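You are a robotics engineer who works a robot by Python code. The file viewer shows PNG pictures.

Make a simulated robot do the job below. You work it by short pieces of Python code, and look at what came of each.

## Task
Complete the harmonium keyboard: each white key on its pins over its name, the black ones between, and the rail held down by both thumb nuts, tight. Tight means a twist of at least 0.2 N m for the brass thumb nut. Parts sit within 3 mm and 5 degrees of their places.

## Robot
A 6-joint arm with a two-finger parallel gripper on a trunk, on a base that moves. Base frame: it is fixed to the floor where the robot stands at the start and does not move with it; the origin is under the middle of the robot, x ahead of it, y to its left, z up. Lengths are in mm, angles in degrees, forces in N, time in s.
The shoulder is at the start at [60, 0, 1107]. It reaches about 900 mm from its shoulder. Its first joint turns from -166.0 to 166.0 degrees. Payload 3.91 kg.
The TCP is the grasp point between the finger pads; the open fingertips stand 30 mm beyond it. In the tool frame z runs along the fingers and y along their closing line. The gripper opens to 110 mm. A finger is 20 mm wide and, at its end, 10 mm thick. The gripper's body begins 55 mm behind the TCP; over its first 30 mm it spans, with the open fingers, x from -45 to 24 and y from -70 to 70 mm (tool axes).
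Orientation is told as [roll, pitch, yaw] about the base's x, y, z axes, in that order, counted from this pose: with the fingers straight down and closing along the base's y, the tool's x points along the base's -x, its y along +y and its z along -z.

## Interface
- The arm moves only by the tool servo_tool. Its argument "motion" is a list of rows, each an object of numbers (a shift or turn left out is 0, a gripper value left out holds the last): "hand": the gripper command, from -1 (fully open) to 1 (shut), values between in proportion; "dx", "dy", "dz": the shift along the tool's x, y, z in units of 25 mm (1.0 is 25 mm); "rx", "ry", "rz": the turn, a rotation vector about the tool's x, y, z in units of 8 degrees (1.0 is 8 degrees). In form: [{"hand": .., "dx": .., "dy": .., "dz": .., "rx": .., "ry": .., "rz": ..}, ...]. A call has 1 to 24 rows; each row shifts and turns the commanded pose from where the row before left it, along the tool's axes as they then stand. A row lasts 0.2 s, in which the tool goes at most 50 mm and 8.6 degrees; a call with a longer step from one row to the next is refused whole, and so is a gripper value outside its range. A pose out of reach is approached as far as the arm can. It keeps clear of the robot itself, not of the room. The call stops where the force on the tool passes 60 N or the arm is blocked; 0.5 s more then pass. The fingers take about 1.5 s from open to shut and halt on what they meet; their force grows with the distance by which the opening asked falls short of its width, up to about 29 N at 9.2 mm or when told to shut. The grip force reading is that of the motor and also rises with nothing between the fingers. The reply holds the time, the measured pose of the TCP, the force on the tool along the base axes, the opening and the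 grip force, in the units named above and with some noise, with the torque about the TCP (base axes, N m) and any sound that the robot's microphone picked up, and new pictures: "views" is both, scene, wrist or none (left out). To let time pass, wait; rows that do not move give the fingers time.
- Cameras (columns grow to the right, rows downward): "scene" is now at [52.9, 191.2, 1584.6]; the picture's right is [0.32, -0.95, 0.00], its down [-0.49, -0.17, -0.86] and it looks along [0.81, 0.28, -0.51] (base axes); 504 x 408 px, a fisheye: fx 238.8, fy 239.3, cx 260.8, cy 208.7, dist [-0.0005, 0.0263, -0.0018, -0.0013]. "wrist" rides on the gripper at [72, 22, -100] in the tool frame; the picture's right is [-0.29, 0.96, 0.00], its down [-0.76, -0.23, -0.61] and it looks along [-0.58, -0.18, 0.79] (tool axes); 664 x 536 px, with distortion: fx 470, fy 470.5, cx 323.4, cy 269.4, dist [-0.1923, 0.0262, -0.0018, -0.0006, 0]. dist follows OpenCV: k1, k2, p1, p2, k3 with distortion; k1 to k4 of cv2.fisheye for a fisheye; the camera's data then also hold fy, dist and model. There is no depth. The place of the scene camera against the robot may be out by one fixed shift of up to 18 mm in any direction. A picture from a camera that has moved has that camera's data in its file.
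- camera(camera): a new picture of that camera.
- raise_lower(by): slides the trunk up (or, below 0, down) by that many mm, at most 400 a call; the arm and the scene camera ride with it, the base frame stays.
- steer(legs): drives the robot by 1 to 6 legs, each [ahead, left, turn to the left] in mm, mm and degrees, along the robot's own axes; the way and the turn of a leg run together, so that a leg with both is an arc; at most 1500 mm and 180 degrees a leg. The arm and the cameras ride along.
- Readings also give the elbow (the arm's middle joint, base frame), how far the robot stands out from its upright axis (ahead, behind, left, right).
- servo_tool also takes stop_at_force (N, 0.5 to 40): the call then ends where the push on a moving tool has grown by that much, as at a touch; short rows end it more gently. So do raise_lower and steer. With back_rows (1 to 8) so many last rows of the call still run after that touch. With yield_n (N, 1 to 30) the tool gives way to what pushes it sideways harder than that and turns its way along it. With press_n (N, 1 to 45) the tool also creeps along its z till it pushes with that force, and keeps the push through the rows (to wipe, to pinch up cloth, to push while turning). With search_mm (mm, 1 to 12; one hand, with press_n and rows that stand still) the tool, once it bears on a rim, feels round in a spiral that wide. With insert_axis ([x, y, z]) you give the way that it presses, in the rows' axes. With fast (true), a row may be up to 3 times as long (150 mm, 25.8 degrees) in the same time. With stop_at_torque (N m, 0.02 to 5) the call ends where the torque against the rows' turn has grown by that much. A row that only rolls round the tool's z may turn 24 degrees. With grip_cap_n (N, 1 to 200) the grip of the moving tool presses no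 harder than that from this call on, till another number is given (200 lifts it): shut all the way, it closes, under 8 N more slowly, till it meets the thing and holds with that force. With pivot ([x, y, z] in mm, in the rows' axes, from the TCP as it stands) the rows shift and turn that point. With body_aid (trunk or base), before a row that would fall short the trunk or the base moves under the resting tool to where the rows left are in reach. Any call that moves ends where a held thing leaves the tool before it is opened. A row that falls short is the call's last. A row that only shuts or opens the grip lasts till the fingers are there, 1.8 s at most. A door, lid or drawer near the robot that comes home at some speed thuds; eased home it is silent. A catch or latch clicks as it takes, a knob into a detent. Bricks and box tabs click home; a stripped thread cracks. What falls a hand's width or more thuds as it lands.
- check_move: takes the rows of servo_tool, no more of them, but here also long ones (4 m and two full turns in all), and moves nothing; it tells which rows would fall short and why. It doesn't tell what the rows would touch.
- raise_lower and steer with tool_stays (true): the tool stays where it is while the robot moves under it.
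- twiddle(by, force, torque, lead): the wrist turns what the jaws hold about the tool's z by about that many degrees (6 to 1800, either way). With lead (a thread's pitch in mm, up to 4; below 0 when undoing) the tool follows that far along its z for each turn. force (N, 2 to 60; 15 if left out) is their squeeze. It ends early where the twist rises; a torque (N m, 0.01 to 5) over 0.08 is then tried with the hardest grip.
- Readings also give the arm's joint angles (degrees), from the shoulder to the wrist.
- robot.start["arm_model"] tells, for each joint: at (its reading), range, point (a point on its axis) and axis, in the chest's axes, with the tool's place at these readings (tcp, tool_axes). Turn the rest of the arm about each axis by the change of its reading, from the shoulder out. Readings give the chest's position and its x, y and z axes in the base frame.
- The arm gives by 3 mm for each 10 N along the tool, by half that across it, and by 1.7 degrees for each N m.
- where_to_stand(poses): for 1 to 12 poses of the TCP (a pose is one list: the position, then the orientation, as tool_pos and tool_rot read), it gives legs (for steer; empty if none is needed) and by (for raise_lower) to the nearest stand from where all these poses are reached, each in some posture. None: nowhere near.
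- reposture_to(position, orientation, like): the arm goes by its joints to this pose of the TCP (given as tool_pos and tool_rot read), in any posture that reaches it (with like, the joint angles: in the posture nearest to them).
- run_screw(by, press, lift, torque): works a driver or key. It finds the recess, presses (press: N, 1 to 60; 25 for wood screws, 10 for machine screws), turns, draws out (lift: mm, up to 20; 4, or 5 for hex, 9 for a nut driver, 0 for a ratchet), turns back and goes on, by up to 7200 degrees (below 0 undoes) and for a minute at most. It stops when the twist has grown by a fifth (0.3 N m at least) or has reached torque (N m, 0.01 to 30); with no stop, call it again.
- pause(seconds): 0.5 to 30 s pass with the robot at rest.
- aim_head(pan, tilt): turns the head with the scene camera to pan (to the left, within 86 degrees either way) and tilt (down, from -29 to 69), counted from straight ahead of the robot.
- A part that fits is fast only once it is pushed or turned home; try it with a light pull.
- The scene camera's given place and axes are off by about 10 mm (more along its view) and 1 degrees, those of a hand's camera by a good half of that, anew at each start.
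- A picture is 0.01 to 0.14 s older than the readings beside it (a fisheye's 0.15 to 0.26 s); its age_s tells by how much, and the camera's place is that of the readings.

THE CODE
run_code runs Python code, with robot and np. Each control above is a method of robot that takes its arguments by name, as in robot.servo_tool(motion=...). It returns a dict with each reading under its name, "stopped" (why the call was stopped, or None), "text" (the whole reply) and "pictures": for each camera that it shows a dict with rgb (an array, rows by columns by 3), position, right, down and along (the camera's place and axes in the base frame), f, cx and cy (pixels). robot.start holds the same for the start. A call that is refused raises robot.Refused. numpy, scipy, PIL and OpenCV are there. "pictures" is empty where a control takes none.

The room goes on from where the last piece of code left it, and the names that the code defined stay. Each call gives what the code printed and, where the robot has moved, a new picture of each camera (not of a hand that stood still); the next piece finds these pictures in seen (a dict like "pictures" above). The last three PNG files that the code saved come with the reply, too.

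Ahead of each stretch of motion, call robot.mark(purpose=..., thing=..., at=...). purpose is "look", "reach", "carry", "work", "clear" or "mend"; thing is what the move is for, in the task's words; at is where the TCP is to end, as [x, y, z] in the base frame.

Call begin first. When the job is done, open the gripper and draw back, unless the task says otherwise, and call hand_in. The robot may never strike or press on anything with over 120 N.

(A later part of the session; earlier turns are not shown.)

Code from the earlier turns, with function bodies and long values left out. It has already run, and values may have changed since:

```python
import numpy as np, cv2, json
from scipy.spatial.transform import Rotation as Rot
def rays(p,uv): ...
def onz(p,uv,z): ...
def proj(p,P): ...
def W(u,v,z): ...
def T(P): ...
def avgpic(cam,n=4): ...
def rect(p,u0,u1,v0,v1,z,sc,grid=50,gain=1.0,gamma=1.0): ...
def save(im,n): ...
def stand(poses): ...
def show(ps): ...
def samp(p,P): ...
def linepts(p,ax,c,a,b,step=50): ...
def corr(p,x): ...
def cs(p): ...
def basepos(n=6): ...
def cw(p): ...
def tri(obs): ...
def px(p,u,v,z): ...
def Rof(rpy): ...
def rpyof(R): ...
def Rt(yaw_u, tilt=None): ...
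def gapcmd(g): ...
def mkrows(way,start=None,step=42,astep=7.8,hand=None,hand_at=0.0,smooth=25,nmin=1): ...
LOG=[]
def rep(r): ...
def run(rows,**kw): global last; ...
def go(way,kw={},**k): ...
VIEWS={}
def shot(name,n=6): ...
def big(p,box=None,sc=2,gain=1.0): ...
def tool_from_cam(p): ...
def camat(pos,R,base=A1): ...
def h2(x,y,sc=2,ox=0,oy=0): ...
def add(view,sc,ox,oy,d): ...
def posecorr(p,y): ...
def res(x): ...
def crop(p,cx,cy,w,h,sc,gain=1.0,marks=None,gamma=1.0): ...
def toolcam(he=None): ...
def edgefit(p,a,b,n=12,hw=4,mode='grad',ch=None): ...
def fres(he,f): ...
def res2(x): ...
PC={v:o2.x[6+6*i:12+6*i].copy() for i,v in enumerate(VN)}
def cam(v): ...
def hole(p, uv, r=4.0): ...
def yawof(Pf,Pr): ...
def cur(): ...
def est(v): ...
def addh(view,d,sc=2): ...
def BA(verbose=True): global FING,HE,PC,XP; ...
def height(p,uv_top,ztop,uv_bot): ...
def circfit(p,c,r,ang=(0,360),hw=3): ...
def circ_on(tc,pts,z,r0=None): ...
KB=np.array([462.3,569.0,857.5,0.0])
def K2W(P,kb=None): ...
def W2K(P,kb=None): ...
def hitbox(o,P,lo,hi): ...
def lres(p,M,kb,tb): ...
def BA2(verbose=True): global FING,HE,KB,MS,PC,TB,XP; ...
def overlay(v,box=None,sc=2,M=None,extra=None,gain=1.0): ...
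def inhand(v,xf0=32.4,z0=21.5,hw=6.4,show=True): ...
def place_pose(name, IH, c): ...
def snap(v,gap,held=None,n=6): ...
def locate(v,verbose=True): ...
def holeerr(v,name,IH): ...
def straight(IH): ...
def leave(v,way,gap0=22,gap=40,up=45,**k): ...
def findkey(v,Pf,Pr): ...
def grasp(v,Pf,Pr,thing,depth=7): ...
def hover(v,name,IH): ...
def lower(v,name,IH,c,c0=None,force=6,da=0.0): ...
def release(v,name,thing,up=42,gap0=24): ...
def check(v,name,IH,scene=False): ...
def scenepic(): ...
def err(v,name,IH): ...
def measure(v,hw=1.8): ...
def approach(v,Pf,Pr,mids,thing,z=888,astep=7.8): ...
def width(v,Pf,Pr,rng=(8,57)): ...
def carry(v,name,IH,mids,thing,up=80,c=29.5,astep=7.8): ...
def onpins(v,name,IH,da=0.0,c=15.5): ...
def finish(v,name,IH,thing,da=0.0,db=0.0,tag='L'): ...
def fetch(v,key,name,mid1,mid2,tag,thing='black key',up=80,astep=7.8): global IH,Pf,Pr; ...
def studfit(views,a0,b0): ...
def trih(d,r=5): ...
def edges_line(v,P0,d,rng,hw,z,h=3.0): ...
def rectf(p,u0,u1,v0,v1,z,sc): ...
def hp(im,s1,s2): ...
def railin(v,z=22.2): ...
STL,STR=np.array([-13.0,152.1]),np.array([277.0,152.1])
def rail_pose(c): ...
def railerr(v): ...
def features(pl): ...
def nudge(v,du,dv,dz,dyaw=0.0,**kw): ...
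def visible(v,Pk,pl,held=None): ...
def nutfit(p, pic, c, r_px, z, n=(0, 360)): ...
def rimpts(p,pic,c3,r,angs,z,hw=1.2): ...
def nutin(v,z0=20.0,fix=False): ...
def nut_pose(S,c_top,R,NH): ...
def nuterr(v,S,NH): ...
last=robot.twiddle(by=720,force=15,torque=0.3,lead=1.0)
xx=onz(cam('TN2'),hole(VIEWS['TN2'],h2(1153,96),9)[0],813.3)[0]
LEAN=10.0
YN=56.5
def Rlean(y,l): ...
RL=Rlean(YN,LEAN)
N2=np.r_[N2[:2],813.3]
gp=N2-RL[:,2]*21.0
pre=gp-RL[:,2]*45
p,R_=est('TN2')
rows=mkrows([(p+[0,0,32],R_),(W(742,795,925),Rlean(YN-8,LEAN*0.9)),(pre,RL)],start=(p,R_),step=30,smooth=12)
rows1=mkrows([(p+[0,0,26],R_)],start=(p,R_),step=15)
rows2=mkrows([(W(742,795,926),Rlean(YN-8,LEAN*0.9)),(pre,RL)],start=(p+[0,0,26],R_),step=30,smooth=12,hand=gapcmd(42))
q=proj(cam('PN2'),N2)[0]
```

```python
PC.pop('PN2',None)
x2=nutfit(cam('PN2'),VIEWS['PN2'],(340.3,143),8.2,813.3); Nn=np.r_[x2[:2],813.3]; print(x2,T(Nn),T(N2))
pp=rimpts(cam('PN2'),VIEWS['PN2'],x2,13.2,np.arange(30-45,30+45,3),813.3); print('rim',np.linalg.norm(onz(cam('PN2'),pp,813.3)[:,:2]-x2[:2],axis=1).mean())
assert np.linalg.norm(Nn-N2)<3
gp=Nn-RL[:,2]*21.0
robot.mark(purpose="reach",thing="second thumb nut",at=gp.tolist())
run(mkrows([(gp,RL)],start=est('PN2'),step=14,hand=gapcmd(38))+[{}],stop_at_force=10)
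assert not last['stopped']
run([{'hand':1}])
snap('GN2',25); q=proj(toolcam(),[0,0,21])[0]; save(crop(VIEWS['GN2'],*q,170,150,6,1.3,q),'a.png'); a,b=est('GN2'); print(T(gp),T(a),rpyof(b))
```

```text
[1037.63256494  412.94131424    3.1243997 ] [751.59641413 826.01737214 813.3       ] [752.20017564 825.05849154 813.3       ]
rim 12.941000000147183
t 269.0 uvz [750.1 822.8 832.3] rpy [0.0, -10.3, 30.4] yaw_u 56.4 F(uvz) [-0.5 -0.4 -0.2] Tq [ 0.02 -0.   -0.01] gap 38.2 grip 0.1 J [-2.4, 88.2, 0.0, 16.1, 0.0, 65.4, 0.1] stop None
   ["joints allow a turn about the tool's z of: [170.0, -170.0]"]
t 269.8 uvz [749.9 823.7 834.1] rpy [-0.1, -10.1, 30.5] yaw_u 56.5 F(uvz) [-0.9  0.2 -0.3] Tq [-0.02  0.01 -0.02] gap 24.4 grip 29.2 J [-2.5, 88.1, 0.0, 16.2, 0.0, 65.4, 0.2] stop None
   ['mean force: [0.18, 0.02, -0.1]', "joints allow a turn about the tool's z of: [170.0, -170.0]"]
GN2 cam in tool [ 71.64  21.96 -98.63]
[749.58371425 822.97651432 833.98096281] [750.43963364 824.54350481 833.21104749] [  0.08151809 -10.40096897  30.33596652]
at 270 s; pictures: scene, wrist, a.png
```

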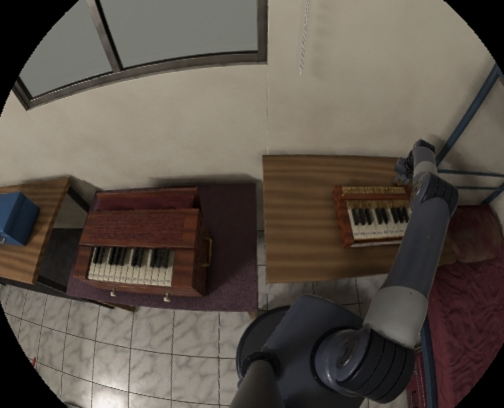

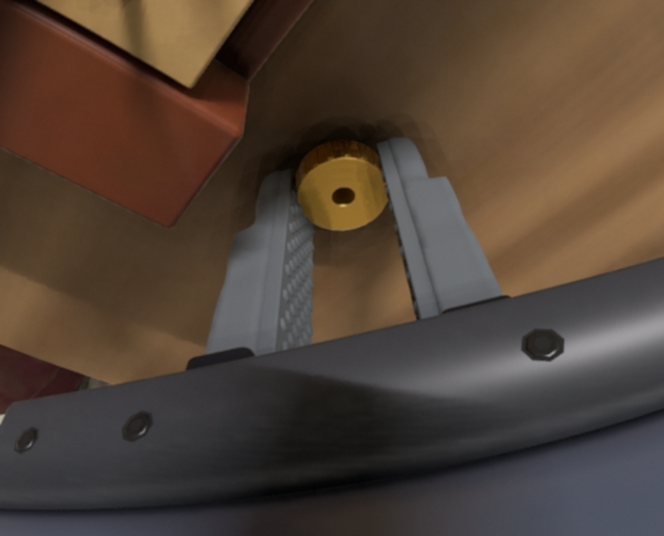

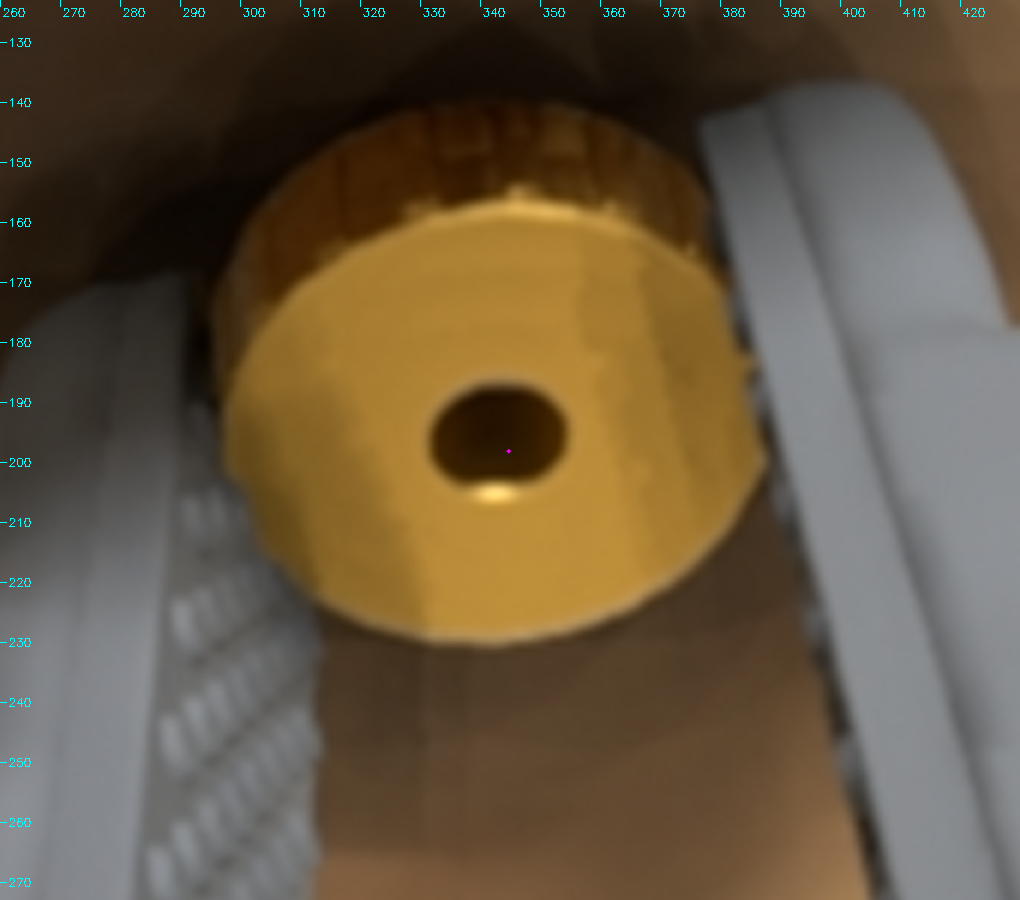

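```python
def nutin2(v,z):
    p=cam(v); pic=VIEWS[v]
    c=hole(dict(rgb=pic['rgb'][...,[1,1,1]]),(343,195.5),14)[0]
    a=nutfit(p,pic,c,10.2,z)
    pp=rimpts(p,pic,a,13.2,np.arange(30.5-60,30.5+60,3),z)
    r=np.linalg.norm(onz(p,pp,z)[:,:2]-a[:2],axis=1)
    tp,tR=est(v); nh=tR.T@(np.r_[a[:2],z]-tp)
    print('bore r',a[2].round(2),'rim',np.median(r).round(2),r[[0,5,10,20,30,35,39]].round(2),'in tool',nh.round(2),'px',c.round(2)); return nh
NH=nutin2('GN2',813.3)
p,RG=est('GN2')
pos,R=nut_pose(STL,45.5,RG,NH)
way=[(p+W(-6,-9,75),RG),(W(700,790,935),RG),(pos+W(30,8,18),RG),(pos+[0,0,12],RG),(pos,RG)]
rows=mkrows(way,start=(p,RG),step=36,smooth=15)+[{},{}]
t=robot.check_move(motion=rows)['text']; print(len(rows),t); assert 'every row' in t
robot.mark(purpose="carry",thing="second thumb nut",at=nut_pose(STL,29.6,RG,NH)[0].tolist())
run(rows)
HN=([-17,-15,17],[19,15,38])
snap('HM1',25,HN)['rail']=True; locate('HM1'); H=nuterr('HM1',STL,NH); nutin2('HM1',KB[2]+H[2])
print('tilt of nut',np.degrees(Rot.from_matrix(est('HM1')[1]@RG.T).as_rotvec()).round(2))
save(overlay('HM1',None,2,MS['HM1'],proj(cam('HM1'),K2W([(*STL,12.3),(*STL,27)]))),'a.png')
```

```text
bore r 3.18 rim 12.87 [12.96 12.9  12.75 12.9  12.93 12.99 13.05] in tool [ 1.37 -0.16 19.99] px [342.93 195.47]
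15 every row is in reach
t 273.1 uvz [446.8 716.4 926.7] rpy [-0.1, -10.1, 30.5] yaw_u 56.5 F(uvz) [-0.4  0.6 -0.9] Tq [-0.02  0.02  0.01] gap 24.4 grip 29.0 J [-26.9, 46.5, 0.0, 86.5, -6.9, 37.8, 29.7] stop None
   ['mean force: [0.19, 0.29, -0.72]', "joints allow a turn about the tool's z of: [140.0, -200.0]"]
HM1 cam in tool [ 70.17  21.41 -98.16]
locate HM1 [-0.01 -0.11  0.15 -1.    0.57 -0.52] n 86 med 0.22 sd [0.1  0.12 0.05 0.23 0.3  0.64]
nut top centre minus stud [-0.5  -2.28 47.68]
bore r 3.13 rim 12.6 [13.02 12.66 12.57 12.57 14.07 12.42 14.01] in tool [ 1.46 -0.17 19.98] px [343.01 195.29]
tilt of nut [-0.04 -0.07  0.13]
at 273 s; pictures: scene, wrist, a.png
```

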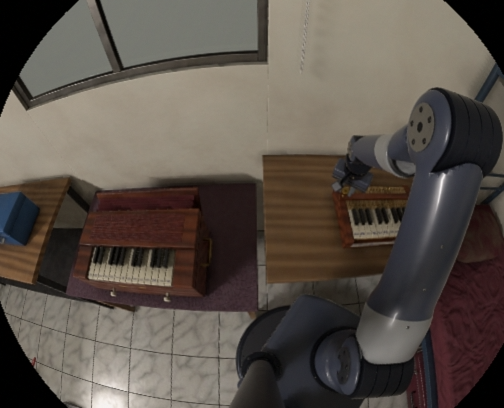

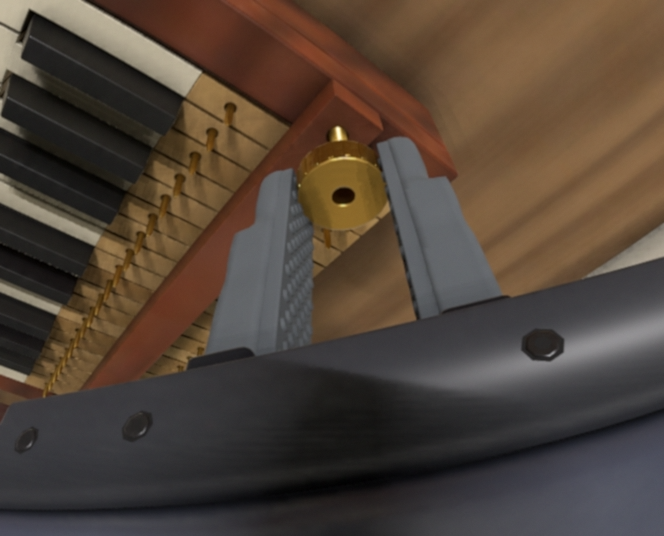

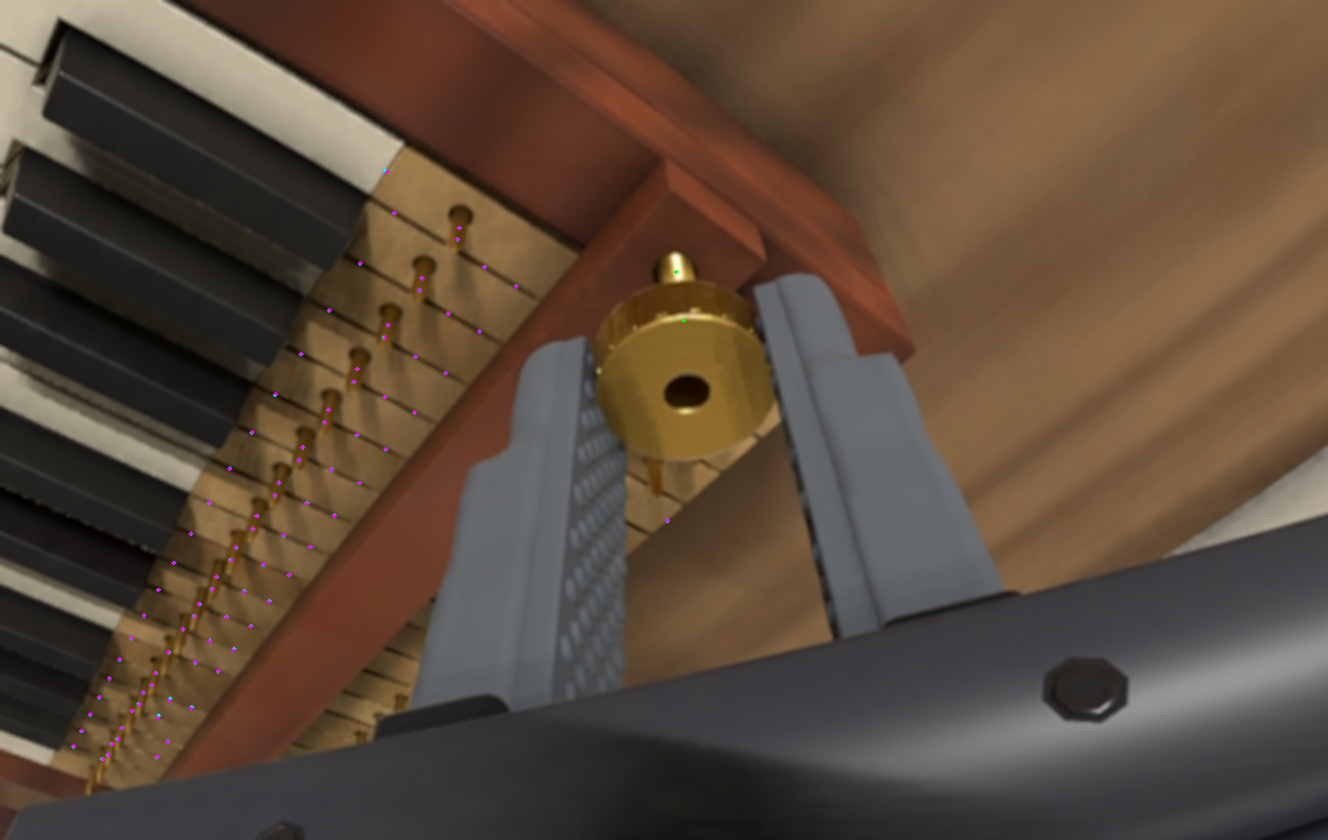

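```python
NH=np.array([1.2,-0.18,20.35]); H=nuterr('HM1',STL,NH)
nudge('HM1',-H[0],-H[1],42.3-H[2])
snap('HM2',25,HN)['rail']=True; locate('HM2'); H=nuterr('HM2',STL,NH)
if np.hypot(*H[:2])<0.9:
    p,R_=est('HM2'); p1=p+W(-H[0]*0.6,-H[1]*0.6,-0.8); p2=p1+[0,0,-(H[2]-0.8-28.0)]
    run(mkrows([(p1,R_)],start=(p,R_))+mkrows([(p2,R_)],start=(p1,R_),step=2.2),stop_at_force=5)
    snap('HM3',25,HN)['rail']=True; locate('HM3'); H=nuterr('HM3',STL,NH); nutin2('HM3',KB[2]+H[2])
```

```text
nut top centre minus stud [-0.35 -2.1  47.36]
t 273.9 uvz [447.5 720.2 920.7] rpy [0.0, -10.2, 30.5] yaw_u 56.5 F(uvz) [ 0.6 -0.5 -0.5] Tq [0.01 0.02 0.03] gap 24.4 grip 29.4 J [-26.9, 47.4, 0.0, 86.1, -7.0, 37.3, 29.8] stop None
   ["joints allow a turn about the tool's z of: [140.0, -200.0]"]
HM2 cam in tool [ 72.26  20.89 -99.06]
locate HM2 [-0.02 -0.15  0.16 -0.2   0.86 -0.71] n 83 med 0.23 sd [0.11 0.14 0.05 0.23 0.29 0.69]
nut top centre minus stud [ 0.18  0.05 41.61]
t 276.1 uvz [447.5 719.2 907.6] rpy [-0.1, -10.2, 30.5] yaw_u 56.5 F(uvz) [ 1.3 -0.1 -0.6] Tq [-0.01  0.02  0.01] gap 23.0 grip 29.3 J [-26.9, 48.9, 0.0, 86.1, -7.3, 35.9, 30.2] stop stopped in row 8: the force on the tool changed by as much as was asked; the commanded pose now lies on the row's line, as far along as the tool got
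   ["joints allow a turn about the tool's z of: [140.0, -200.0]", "stopped in row 8: the force on the tool changed by as much as was asked; the commanded pose now lies on the row's line, as far along as the tool got"]
HM3 cam in tool [ 69.98  22.26 -98.79]
locate HM3 [-0.01 -0.28  0.07 -0.73 -0.09 -0.29] n 84 med 0.17 sd [0.09 0.12 0.05 0.2  0.25 0.46]
nut top centre minus stud [ 0.56  0.46 29.14]
bore r 3.16 rim 12.84 [12.93 12.78 12.81 12.75 12.66 12.93 13.14] in tool [ 1.4  -0.19 20.31] px [342.92 195.57]
at 276 s; pictures: scene, wrist
```

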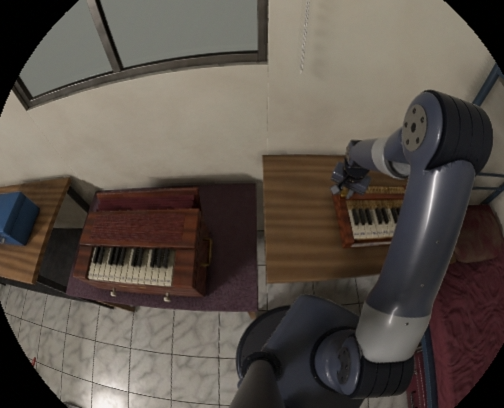

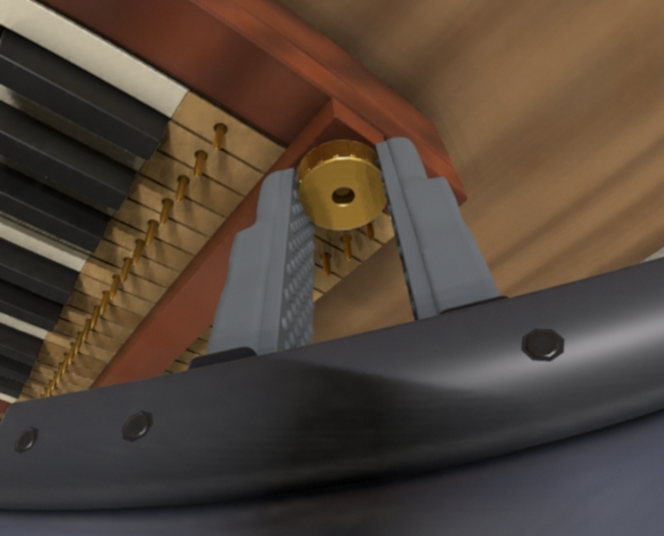

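```python
p,R_=est('HM3'); tg=K2W([*STL,29.3+20.0])[0]; Rv=Rt(YN)
robot.mark(purpose="reach",thing="second thumb nut",at=tg.tolist())
run([{'hand':gapcmd(34)}]+mkrows([(tg,Rv)],start=(p,R_),astep=4)+[{}])
snap('HM4',34,([-15,-15,18],[15,15,36]))['rail']=True; locate('HM4'); tp,tR=est('HM4'); print('tcp minus stud',(W2K(tp)[0]-[*STL,0]).round(2),rpyof(tR).round(2)); 
nutin('HM4',W2K(tp)[0][2]-29.3); q=proj(toolcam(),[0,0,20])[0]; save(crop(VIEWS['HM4'],*q,190,150,6,1.3,q),'a.png')
```

```text
t 277.8 uvz [448.8 721.  908.3] rpy [0.4, 0.1, 30.7] yaw_u 56.7 F(uvz) [-0.1 -0.2  1. ] Tq [-0.01 -0.04  0.  ] gap 34.2 grip 0.0 J [-24.9, 52.2, 0.0, 78.0, 0.6, 49.8, 22.1] stop None
   ["joints allow a turn about the tool's z of: [150.0, -190.0]"]
HM4 cam in tool [ 70.67  22.2  -99.42]
locate HM4 [-0.05 -0.26 -0.01 -0.07  1.02 -0.61] n 73 med 0.14 sd [0.09 0.13 0.05 0.3  0.3  0.4 ]
tcp minus stud [1.000e-02 5.000e-01 4.972e+01] [ 2.800e-01 -1.000e-02  3.049e+01]
bore [ 0.18 -0.55  3.21] rim 12.98 z by rim 20.44 z by bore 23.54
at 278 s; pictures: scene, wrist, a.png
```

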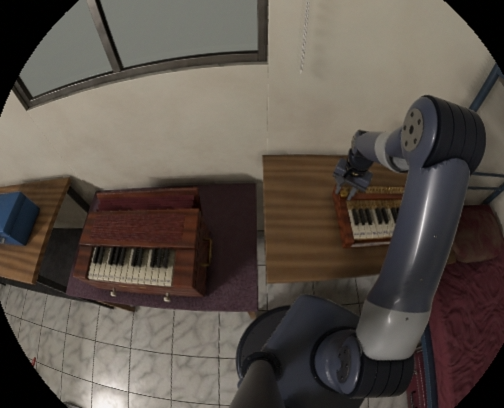

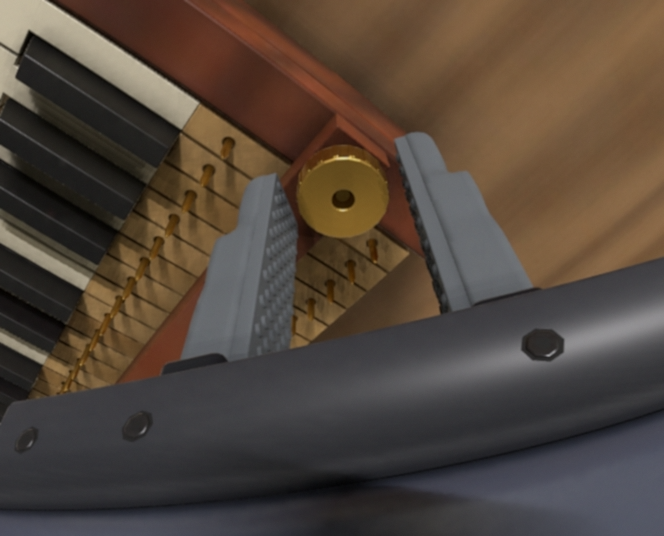

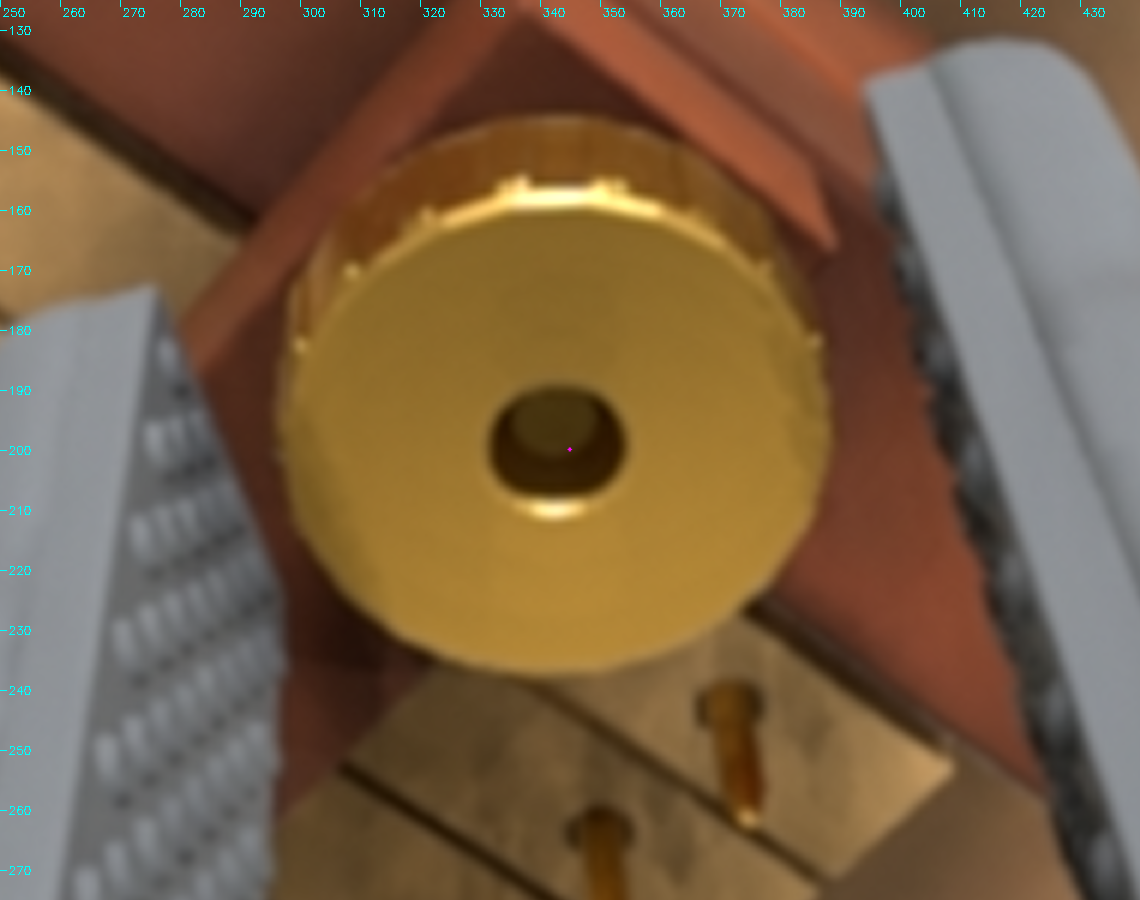

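```python
robot.mark(purpose="work",thing="second thumb nut",at=(est('HM4')[0]-[0,0,3.8]).tolist())
last=robot.twiddle(by=1620,force=15,torque=0.3,lead=1.0); LOG.append(last); rep(last)
snap('TM1',last['finger_gap'])['rail']=True; q=proj(toolcam(),[0,0,20])[0]; save(crop(VIEWS['TM1'],*q,190,150,6,1.3),'a.png')
```

```text
t 343.7 uvz [449.3 720.8 905.5] rpy [0.0, 0.2, -99.8] yaw_u -73.8 F(uvz) [ 0.2  1.3 -0.7] Tq [-0.06  0.01 -0.01] gap 37.5 grip 0.1 J [-25.0, 52.3, 0.0, 78.4, 0.2, 49.0, 152.8] stop None
   ['mean force: [0.18, -0.41, -0.16]', 'fingers rolled: 1210.0', 'strokes: 8']
TM1 cam in tool [  71.44   22.02 -100.55]
at 344 s; pictures: scene, wrist, a.png
```

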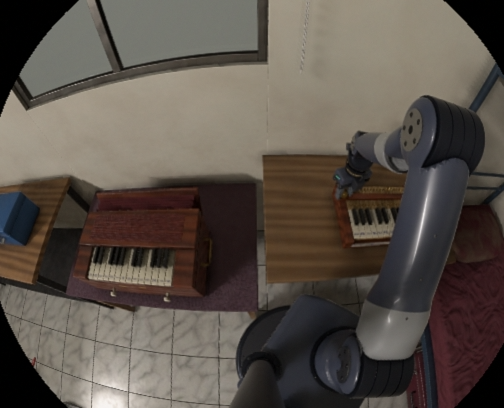

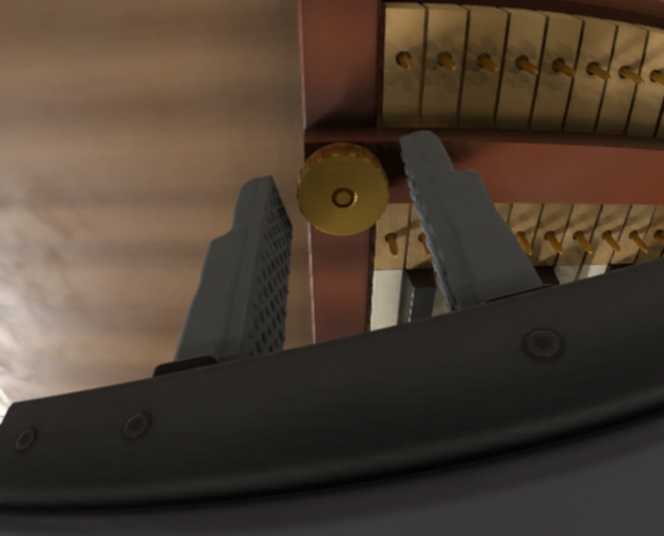

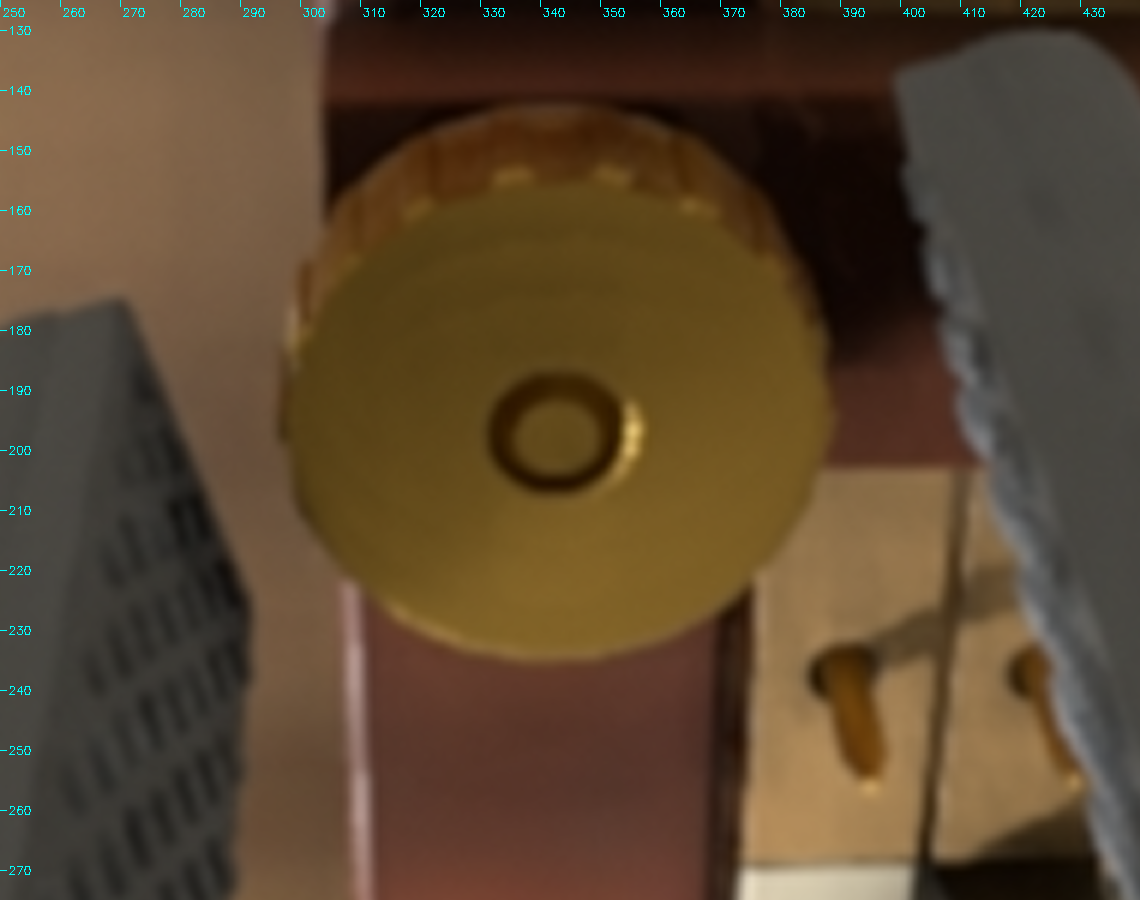

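```python
robot.mark(purpose="work",thing="second thumb nut",at=(est('TM1')[0]-[0,0,0.6]).tolist())
last=robot.twiddle(by=720,force=15,torque=0.3,lead=1.0); LOG.append(last); rep(last)
snap('TM2',last['finger_gap'])['rail']=True; q=proj(toolcam(),[0,0,20])[0]; save(crop(VIEWS['TM2'],*q,190,150,6,1.3),'a.png')
```

```text
t 405.2 uvz [447.3 720.2 907.1] rpy [-0.2, 0.1, 61.7] yaw_u 87.7 F(uvz) [-0.4  0.  -0.5] Tq [ 0.02 -0.02  0.02] gap 37.3 grip 0.0 J [-25.2, 52.4, 0.0, 78.0, -0.2, 49.7, -8.2] stop the twist at the wrist rose to the torque asked for
   ['mean force: [0.09, -0.15, -0.09]', 'fingers rolled: 616.0', 'strokes: 7']
TM2 cam in tool [ 70.88  20.64 -99.55]
at 405 s; pictures: scene, wrist, a.png
```

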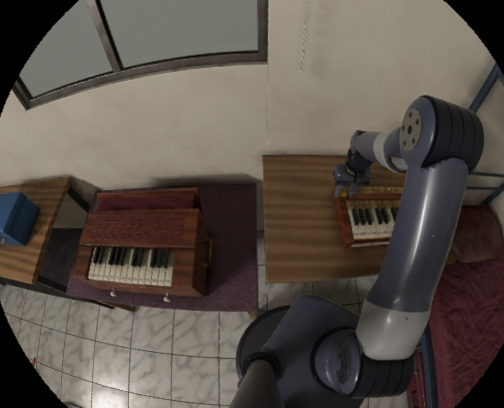

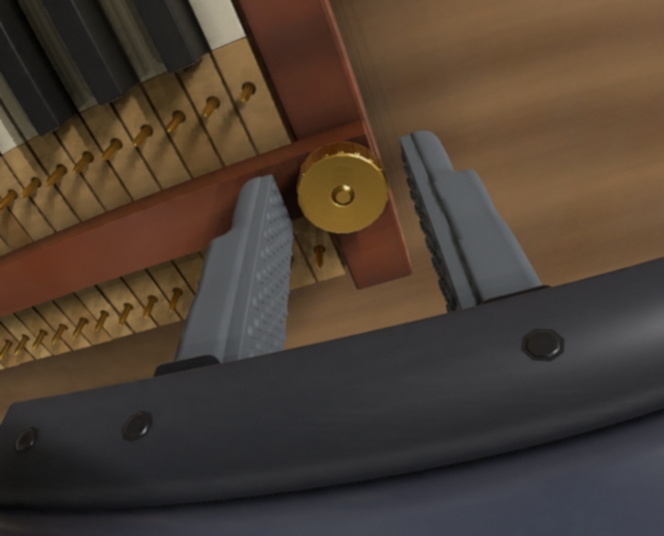

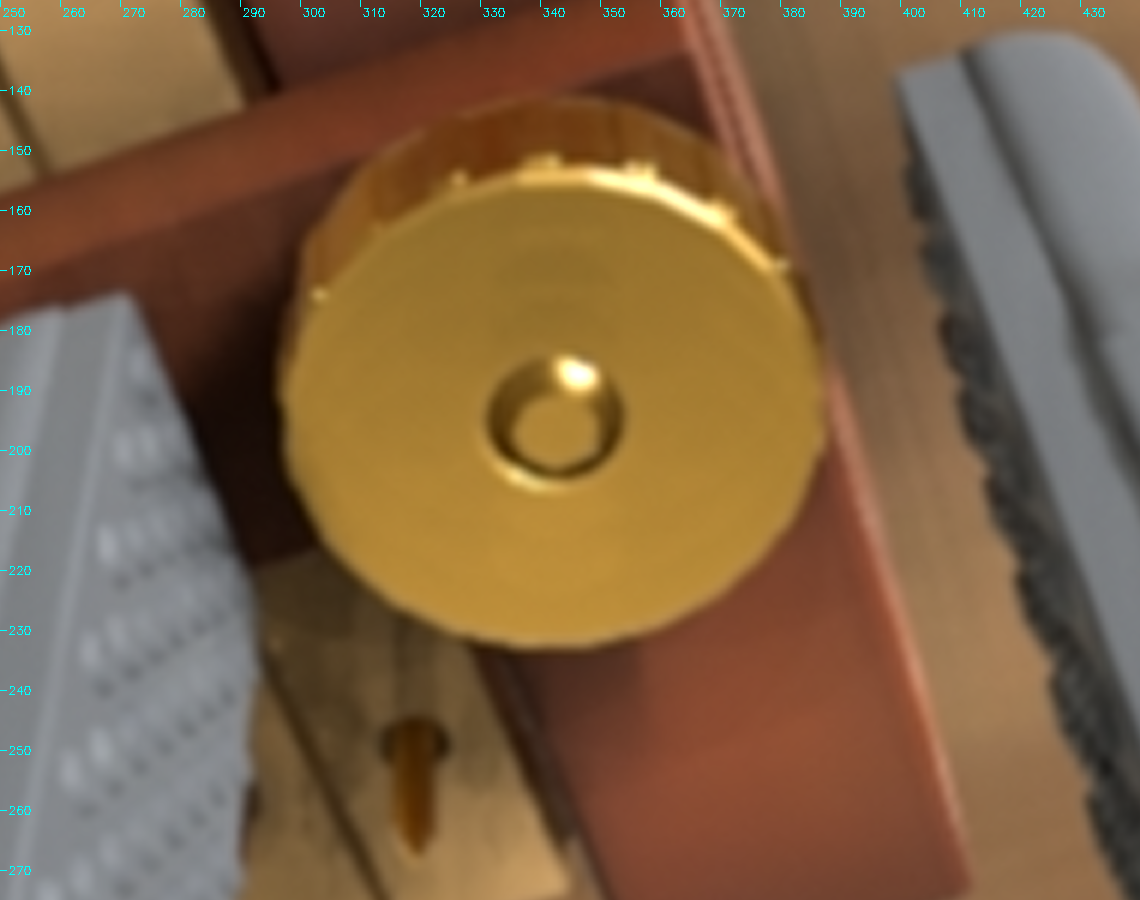

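```python
import inspect
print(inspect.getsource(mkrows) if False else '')
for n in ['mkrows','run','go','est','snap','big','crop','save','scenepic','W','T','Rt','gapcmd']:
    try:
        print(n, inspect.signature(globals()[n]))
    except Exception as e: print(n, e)
print(list(VIEWS.keys())[-10:])
print({k:(v if k!='rgb' and not hasattr(v,'shape') or (hasattr(v,'size') and v.size<20) else '...') for k,v in VIEWS['TM2'].items()} if isinstance(VIEWS['TM2'],dict) else type(VIEWS['TM2']))
```

```text
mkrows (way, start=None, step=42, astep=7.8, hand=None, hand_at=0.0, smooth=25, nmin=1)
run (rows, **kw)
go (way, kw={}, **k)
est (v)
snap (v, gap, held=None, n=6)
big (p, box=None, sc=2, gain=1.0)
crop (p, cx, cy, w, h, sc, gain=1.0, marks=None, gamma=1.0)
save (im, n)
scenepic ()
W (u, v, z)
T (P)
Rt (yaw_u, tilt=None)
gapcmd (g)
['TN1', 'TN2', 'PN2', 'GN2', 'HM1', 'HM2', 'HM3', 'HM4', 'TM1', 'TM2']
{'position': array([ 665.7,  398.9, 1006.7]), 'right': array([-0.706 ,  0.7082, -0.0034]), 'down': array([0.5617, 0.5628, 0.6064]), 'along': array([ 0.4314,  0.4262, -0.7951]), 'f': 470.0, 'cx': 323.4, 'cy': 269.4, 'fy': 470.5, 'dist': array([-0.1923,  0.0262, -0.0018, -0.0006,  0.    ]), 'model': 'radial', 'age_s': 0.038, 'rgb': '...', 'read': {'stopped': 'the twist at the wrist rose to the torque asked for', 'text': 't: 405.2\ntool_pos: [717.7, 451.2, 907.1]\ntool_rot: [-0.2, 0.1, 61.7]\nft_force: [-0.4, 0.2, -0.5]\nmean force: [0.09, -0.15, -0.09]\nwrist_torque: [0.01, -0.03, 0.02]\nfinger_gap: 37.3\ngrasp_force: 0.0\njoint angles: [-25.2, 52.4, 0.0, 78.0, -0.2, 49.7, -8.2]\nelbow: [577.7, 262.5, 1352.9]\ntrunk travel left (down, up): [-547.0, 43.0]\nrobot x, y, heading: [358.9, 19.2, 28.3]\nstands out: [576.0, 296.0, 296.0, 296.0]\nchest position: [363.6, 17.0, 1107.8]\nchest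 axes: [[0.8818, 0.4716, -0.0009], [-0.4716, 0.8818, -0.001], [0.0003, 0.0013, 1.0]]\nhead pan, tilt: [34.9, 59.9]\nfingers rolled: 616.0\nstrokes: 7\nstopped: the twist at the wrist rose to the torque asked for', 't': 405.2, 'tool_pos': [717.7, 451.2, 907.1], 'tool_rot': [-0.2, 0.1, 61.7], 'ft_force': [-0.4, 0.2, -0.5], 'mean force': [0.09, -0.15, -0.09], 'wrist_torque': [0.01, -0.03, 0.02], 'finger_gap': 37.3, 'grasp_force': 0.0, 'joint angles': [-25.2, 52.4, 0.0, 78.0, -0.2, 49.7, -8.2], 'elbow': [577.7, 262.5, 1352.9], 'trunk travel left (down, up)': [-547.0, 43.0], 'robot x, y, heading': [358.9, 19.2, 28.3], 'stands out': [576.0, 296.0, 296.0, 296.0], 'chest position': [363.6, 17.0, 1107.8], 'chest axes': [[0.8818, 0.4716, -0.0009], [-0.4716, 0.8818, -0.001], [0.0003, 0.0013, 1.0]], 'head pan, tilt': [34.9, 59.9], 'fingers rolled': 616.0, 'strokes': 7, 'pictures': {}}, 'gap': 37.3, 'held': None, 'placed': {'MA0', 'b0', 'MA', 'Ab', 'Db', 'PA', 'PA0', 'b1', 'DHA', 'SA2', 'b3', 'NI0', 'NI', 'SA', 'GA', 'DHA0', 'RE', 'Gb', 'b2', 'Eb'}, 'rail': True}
at 405 s; pictures: none, as the robot has not moved
```

```python
from PIL import Image
a=VIEWS['TN2']['rgb']; b=VIEWS['TM2']['rgb']
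im=np.hstack([a,b])
Image.fromarray(im).resize((im.shape[1]*3//2,im.shape[0]*3//2),Image.LANCZOS).save('a.png')
print(VIEWS['TN2']['read']['tool_pos'],VIEWS['TM2']['read']['tool_pos'])
print(T(VIEWS['TN2']['read']['tool_pos']),T(VIEWS['TM2']['read']['tool_pos']))
```

```text
Traceback (most recent call last):
  File "code92", line 5, in <module>
    Image.fromarray(im).resize((im.shape[1]*3//2,im.shape[0]*3//2),Image.LANCZOS).save('a.png')
    ~~~~~~~~~~~~~~~^^^^
TypeError: Cannot handle this data type: (1, 1, 3), <f4
at 405 s; pictures: none, as the robot has not moved
```

```python
im=np.clip(np.hstack([a,b]),0,255).astype(np.uint8)
Image.fromarray(im).resize((im.shape[1]*3//2,im.shape[0]*3//2),Image.LANCZOS).save('a.png')
print(VIEWS['TN2']['read']['tool_pos'],VIEWS['TM2']['read']['tool_pos'])
print(T(np.array(VIEWS['TN2']['read']['tool_pos'])),T(np.array(VIEWS['TM2']['read']['tool_pos'])))
```

```text
[978.6, 325.7, 902.1] [717.7, 451.2, 907.1]
[736.7823712  721.72722513 902.1       ] [447.2714256  720.15484574 907.1       ]
at 405 s; pictures: a.png
```

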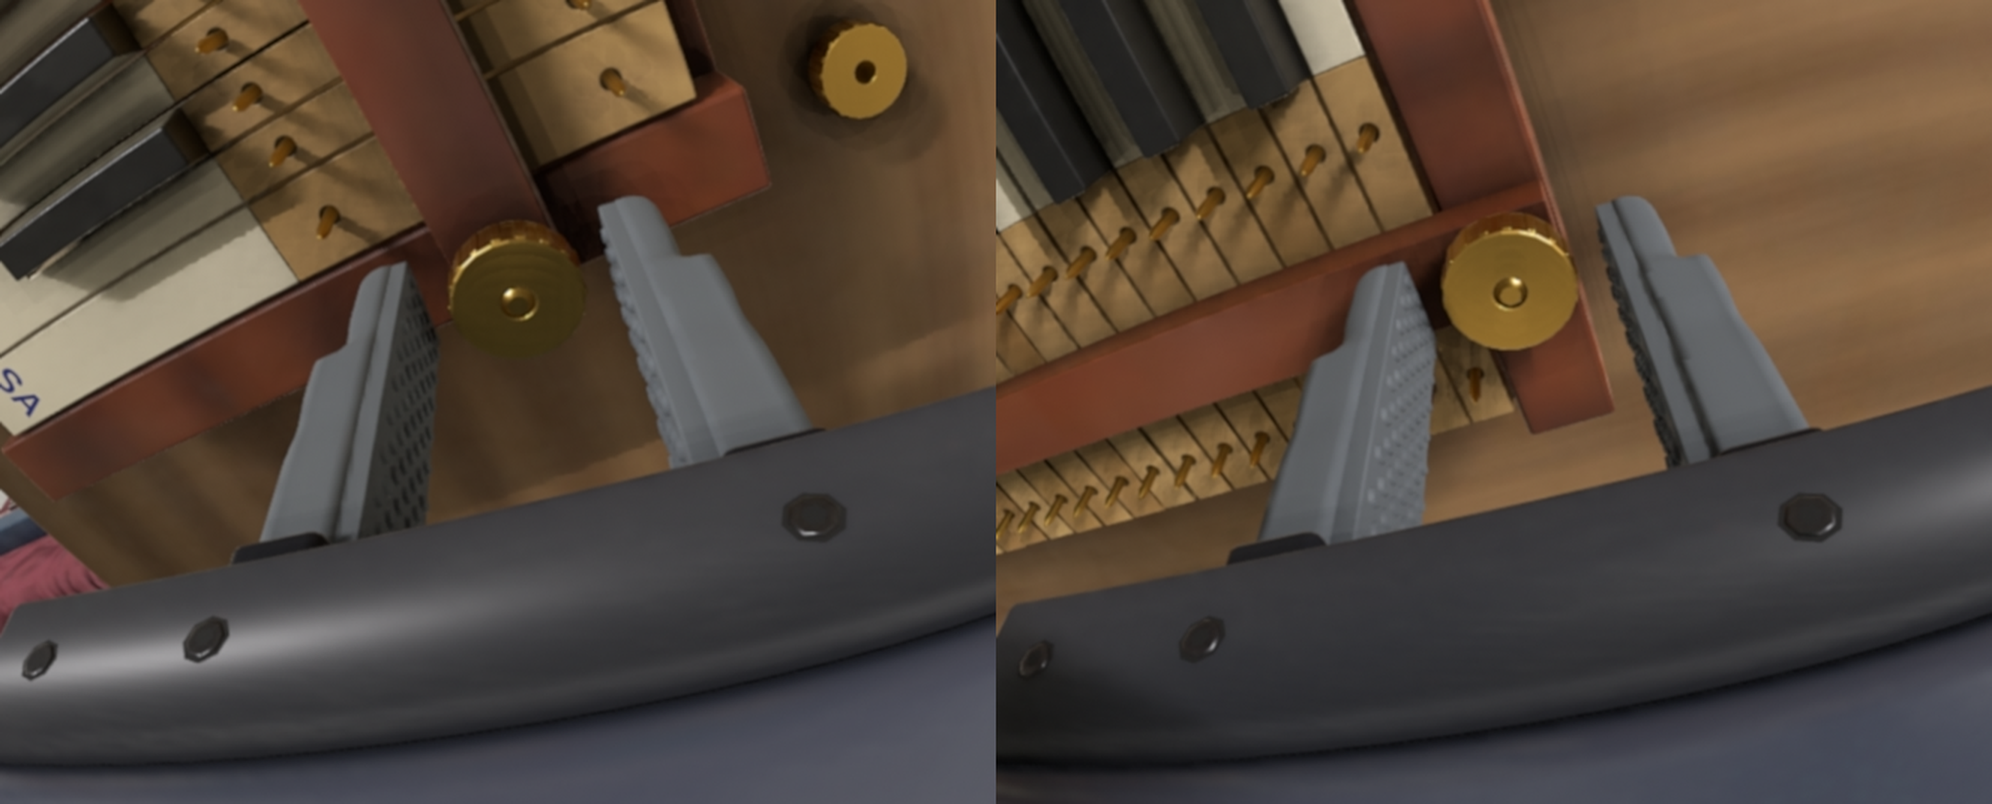

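```python
def cr(img,cx,cy,w=70,sc=6):
    im=np.clip(img[cy-w:cy+w,cx-w:cx+w],0,255).astype(np.uint8)
    return np.array(Image.fromarray(im).resize((2*w*sc,2*w*sc),Image.LANCZOS))
Image.fromarray(np.hstack([cr(a,345,195),cr(b,343,190)])).save('a.png')
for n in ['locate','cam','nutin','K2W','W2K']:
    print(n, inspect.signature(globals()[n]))
for n in ['TN2','TM2']:
    try:
        r=locate(n); print(n,r)
    except Exception as e: print(n,'ERR',e)
```

```text
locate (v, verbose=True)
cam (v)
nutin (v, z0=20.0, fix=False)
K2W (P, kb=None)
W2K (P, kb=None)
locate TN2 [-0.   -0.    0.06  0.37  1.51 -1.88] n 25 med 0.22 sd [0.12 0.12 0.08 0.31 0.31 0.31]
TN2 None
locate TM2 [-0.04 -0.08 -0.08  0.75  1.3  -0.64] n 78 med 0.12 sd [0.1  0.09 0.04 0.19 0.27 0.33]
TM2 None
at 405 s; pictures: a.png
```

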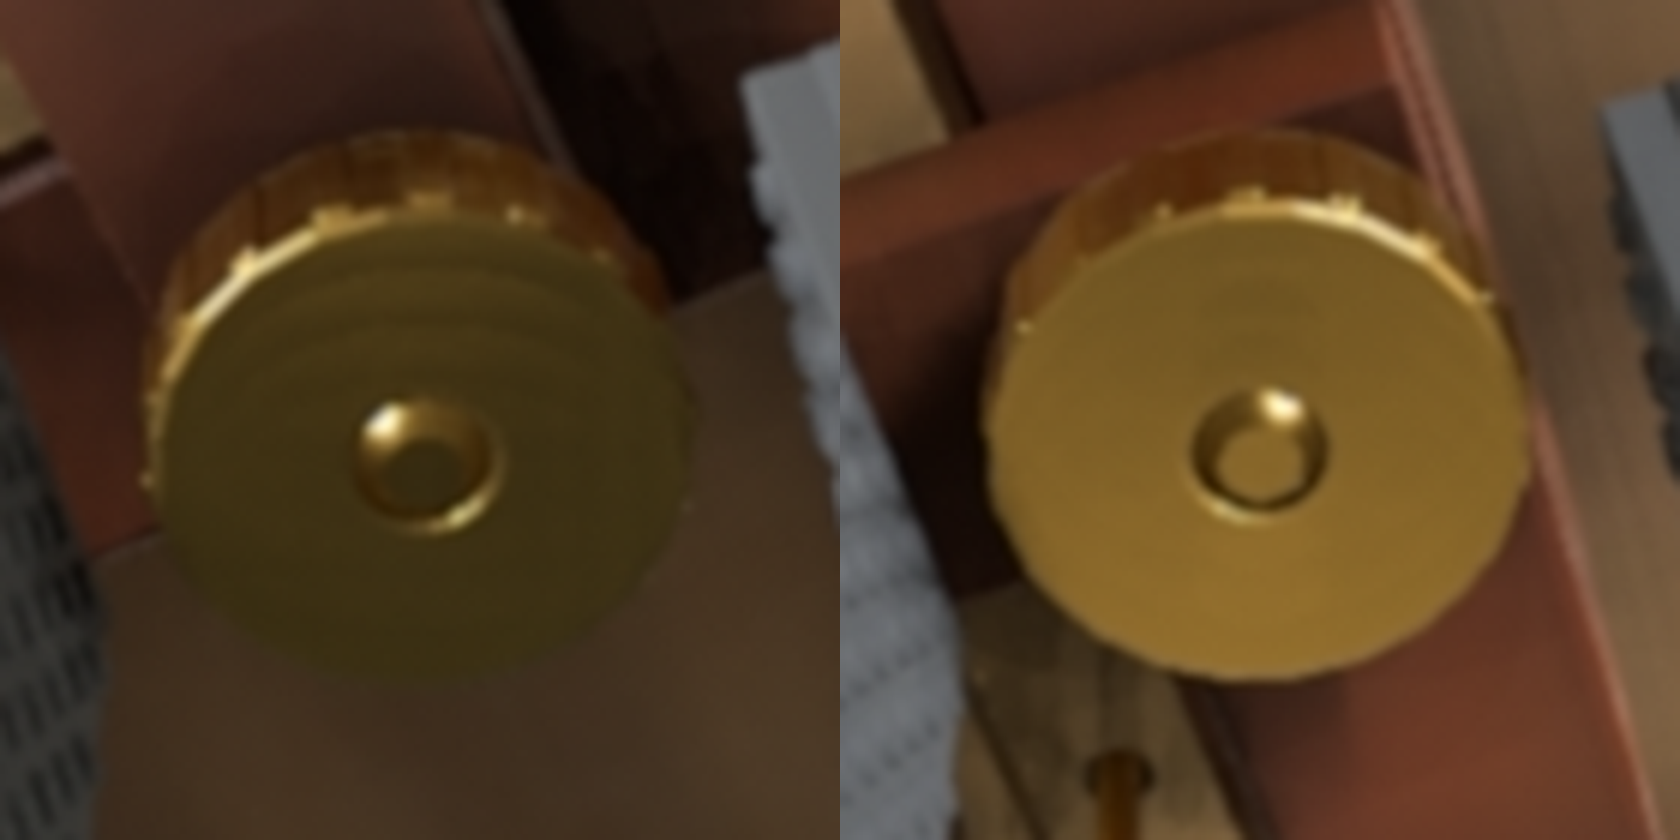

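```python
def topfit(n, pts):
    pos,R=cam(n)[:2] if isinstance(cam(n),tuple) else (None,None)
    return pos,R
for n in ['TN2','TM2']:
    c=cam(n)
    print(n,type(c), c if isinstance(c,tuple) else {k:c[k] for k in ['position','along']})
    try:
        print('nutin',nutin(n,24.0))
    except Exception as e: print('ERR',e)
    print('est',T(est(n)[0]), W2K(est(n)[0]))
```

```text
TN2 <class 'dict'> {'position': array([ 934.28552185,  371.39361942, 1000.92476907]), 'along': array([ 0.38524308, -0.46840014, -0.79510319])}
bore [-3.74 -1.16  2.72] rim 12.49 z by rim 28.81 z by bore 49.75
nutin [-3.73769752 -1.16013133 24.        ]
est [739.21871098 722.06012673 902.71584473] [[276.87632389 151.87768694  45.13350224]]
TM2 <class 'dict'> {'position': array([ 677.95497375,  402.08121631, 1004.07615628]), 'along': array([ 0.43346029,  0.42899731, -0.79251087])}
bore [-0.43 -0.64  3.33] rim 13.12 z by rim 22.72 z by bore 22.67
nutin [-0.43233915 -0.63587713 24.        ]
est [448.84670883 722.8008463  906.08374914] [[-13.49609449 152.43170872  48.50140665]]
at 405 s; pictures: none, as the robot has not moved
```

```python
import cv2
from scipy import ndimage, optimize
def proj(c,P):
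    P=np.atleast_2d(P)-c['position']
    X=np.stack([P@c['right'],P@c['down'],P@c['along']],1)
    K=np.array([[c['f'],0,c['cx']],[0,c['fy'],c['cy']],[0,0,1]])
    return cv2.projectPoints(X,np.zeros(3),np.zeros(3),K,np.array(c['dist']))[0][:,0]
outs=[]
for n,(u0,v0),ctr in [('TN2',(290,152),(345,195)),('TM2',(0,152),(343,190))]:
    c=cam(n); img=np.clip(VIEWS[n]['rgb'],0,255).astype(np.uint8)
    print(n,W2K(c['position']), K2W(np.array([0,0,0.])))
    t=np.linspace(0,2*np.pi,90)
    im=cr(VIEWS[n]['rgb'],*ctr).copy()
    outs.append(im)
print(W2K(W(739.4,722,884)),W2K(W(449.3,722,884)))
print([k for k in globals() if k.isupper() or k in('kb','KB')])
```

```text
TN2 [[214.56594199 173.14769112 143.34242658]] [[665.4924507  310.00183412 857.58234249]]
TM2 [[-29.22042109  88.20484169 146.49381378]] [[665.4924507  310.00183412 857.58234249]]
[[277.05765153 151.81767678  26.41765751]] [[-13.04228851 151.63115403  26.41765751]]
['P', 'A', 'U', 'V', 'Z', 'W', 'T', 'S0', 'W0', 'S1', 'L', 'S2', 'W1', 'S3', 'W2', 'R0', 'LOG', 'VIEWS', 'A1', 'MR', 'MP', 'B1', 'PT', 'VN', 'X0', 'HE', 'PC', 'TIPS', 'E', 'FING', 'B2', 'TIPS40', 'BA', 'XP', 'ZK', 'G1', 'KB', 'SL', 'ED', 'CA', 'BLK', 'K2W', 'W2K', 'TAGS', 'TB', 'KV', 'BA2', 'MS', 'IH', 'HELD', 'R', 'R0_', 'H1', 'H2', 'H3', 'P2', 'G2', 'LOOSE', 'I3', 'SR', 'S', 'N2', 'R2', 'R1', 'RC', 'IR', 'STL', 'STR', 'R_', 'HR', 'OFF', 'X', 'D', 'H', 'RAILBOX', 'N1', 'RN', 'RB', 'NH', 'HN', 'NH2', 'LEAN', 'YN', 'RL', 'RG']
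at 405 s; pictures: none, as the robot has not moved
```

```python
t=np.linspace(0,2*np.pi,120,endpoint=False)
res={}
outs=[]
for n,(a0,b0),ctr in [('TN2',(277.06,151.8),(345,195)),('TM2',(-13.04,151.6),(343,190))]:
    c=cam(n); img=VIEWS[n]['rgb'].astype(float)
    g=ndimage.gaussian_filter(img,(0.6,0.6,0))
    yel=g[...,1]-g[...,2]   # yellowness
    def ring(p,r):
        return proj(c,K2W(np.stack([p[0]+r*np.cos(t),p[1]+r*np.sin(t),np.full_like(t,p[2])],1)))
    best=[]
    for r in [13.0]:
        for z in np.arange(18,32,0.5):
            # keep centre on same pixel ray
            pc=np.array([ctr[0]+(425/6-70) if n=='TN2' else ctr[0]+((1258-840)/6-70), ctr[1]+(450/6-70) if n=='TN2' else ctr[1]+(445/6-70)])
            f=lambda q: proj(c,K2W(np.array([[q[0],q[1],z]])))[0]-pc
            q=optimize.fsolve(f,[a0,b0])
            def cost(q):
                i=ring([q[0],q[1],z],r-0.3); o=ring([q[0],q[1],z],r+0.3)
                vi=ndimage.map_coordinates(yel,[i[:,1],i[:,0]],order=1); vo=ndimage.map_coordinates(yel,[o[:,1],o[:,0]],order=1)
                return -np.mean(np.clip(vi-vo,-10,15))
            o=optimize.minimize(cost,q,method='Nelder-Mead',options=dict(initial_simplex=[q,q+[.4,0],q+[0,.4]]))
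            best.append((o.fun,z,*o.x))
    best.sort(); print(n,np.round(best[:4],2))
    _,z,qa,qb=best[0]
    im=cr(VIEWS[n]['rgb'],*ctr).copy()
    for p in ring([qa,qb,z],13.0):
        cv2.circle(im,(int((p[0]-ctr[0]+70.5)*6),int((p[1]-ctr[1]+70.5)*6)),2,(0,255,0),-1)
    outs.append(im)
Image.fromarray(np.hstack(outs)).save('a.png')
```

```text
TN2 [[ -7.39  26.5  276.14 152.2 ]
 [ -7.37  27.   275.91 152.29]
 [ -7.35  26.   276.39 152.11]
 [ -7.31  27.5  275.66 152.4 ]]
TM2 [[-13.68  27.5  -13.25 151.1 ]
 [-13.67  28.   -13.27 150.89]
 [-13.66  27.   -13.22 151.31]
 [-13.66  28.5  -13.28 150.66]]
at 405 s; pictures: a.png
```

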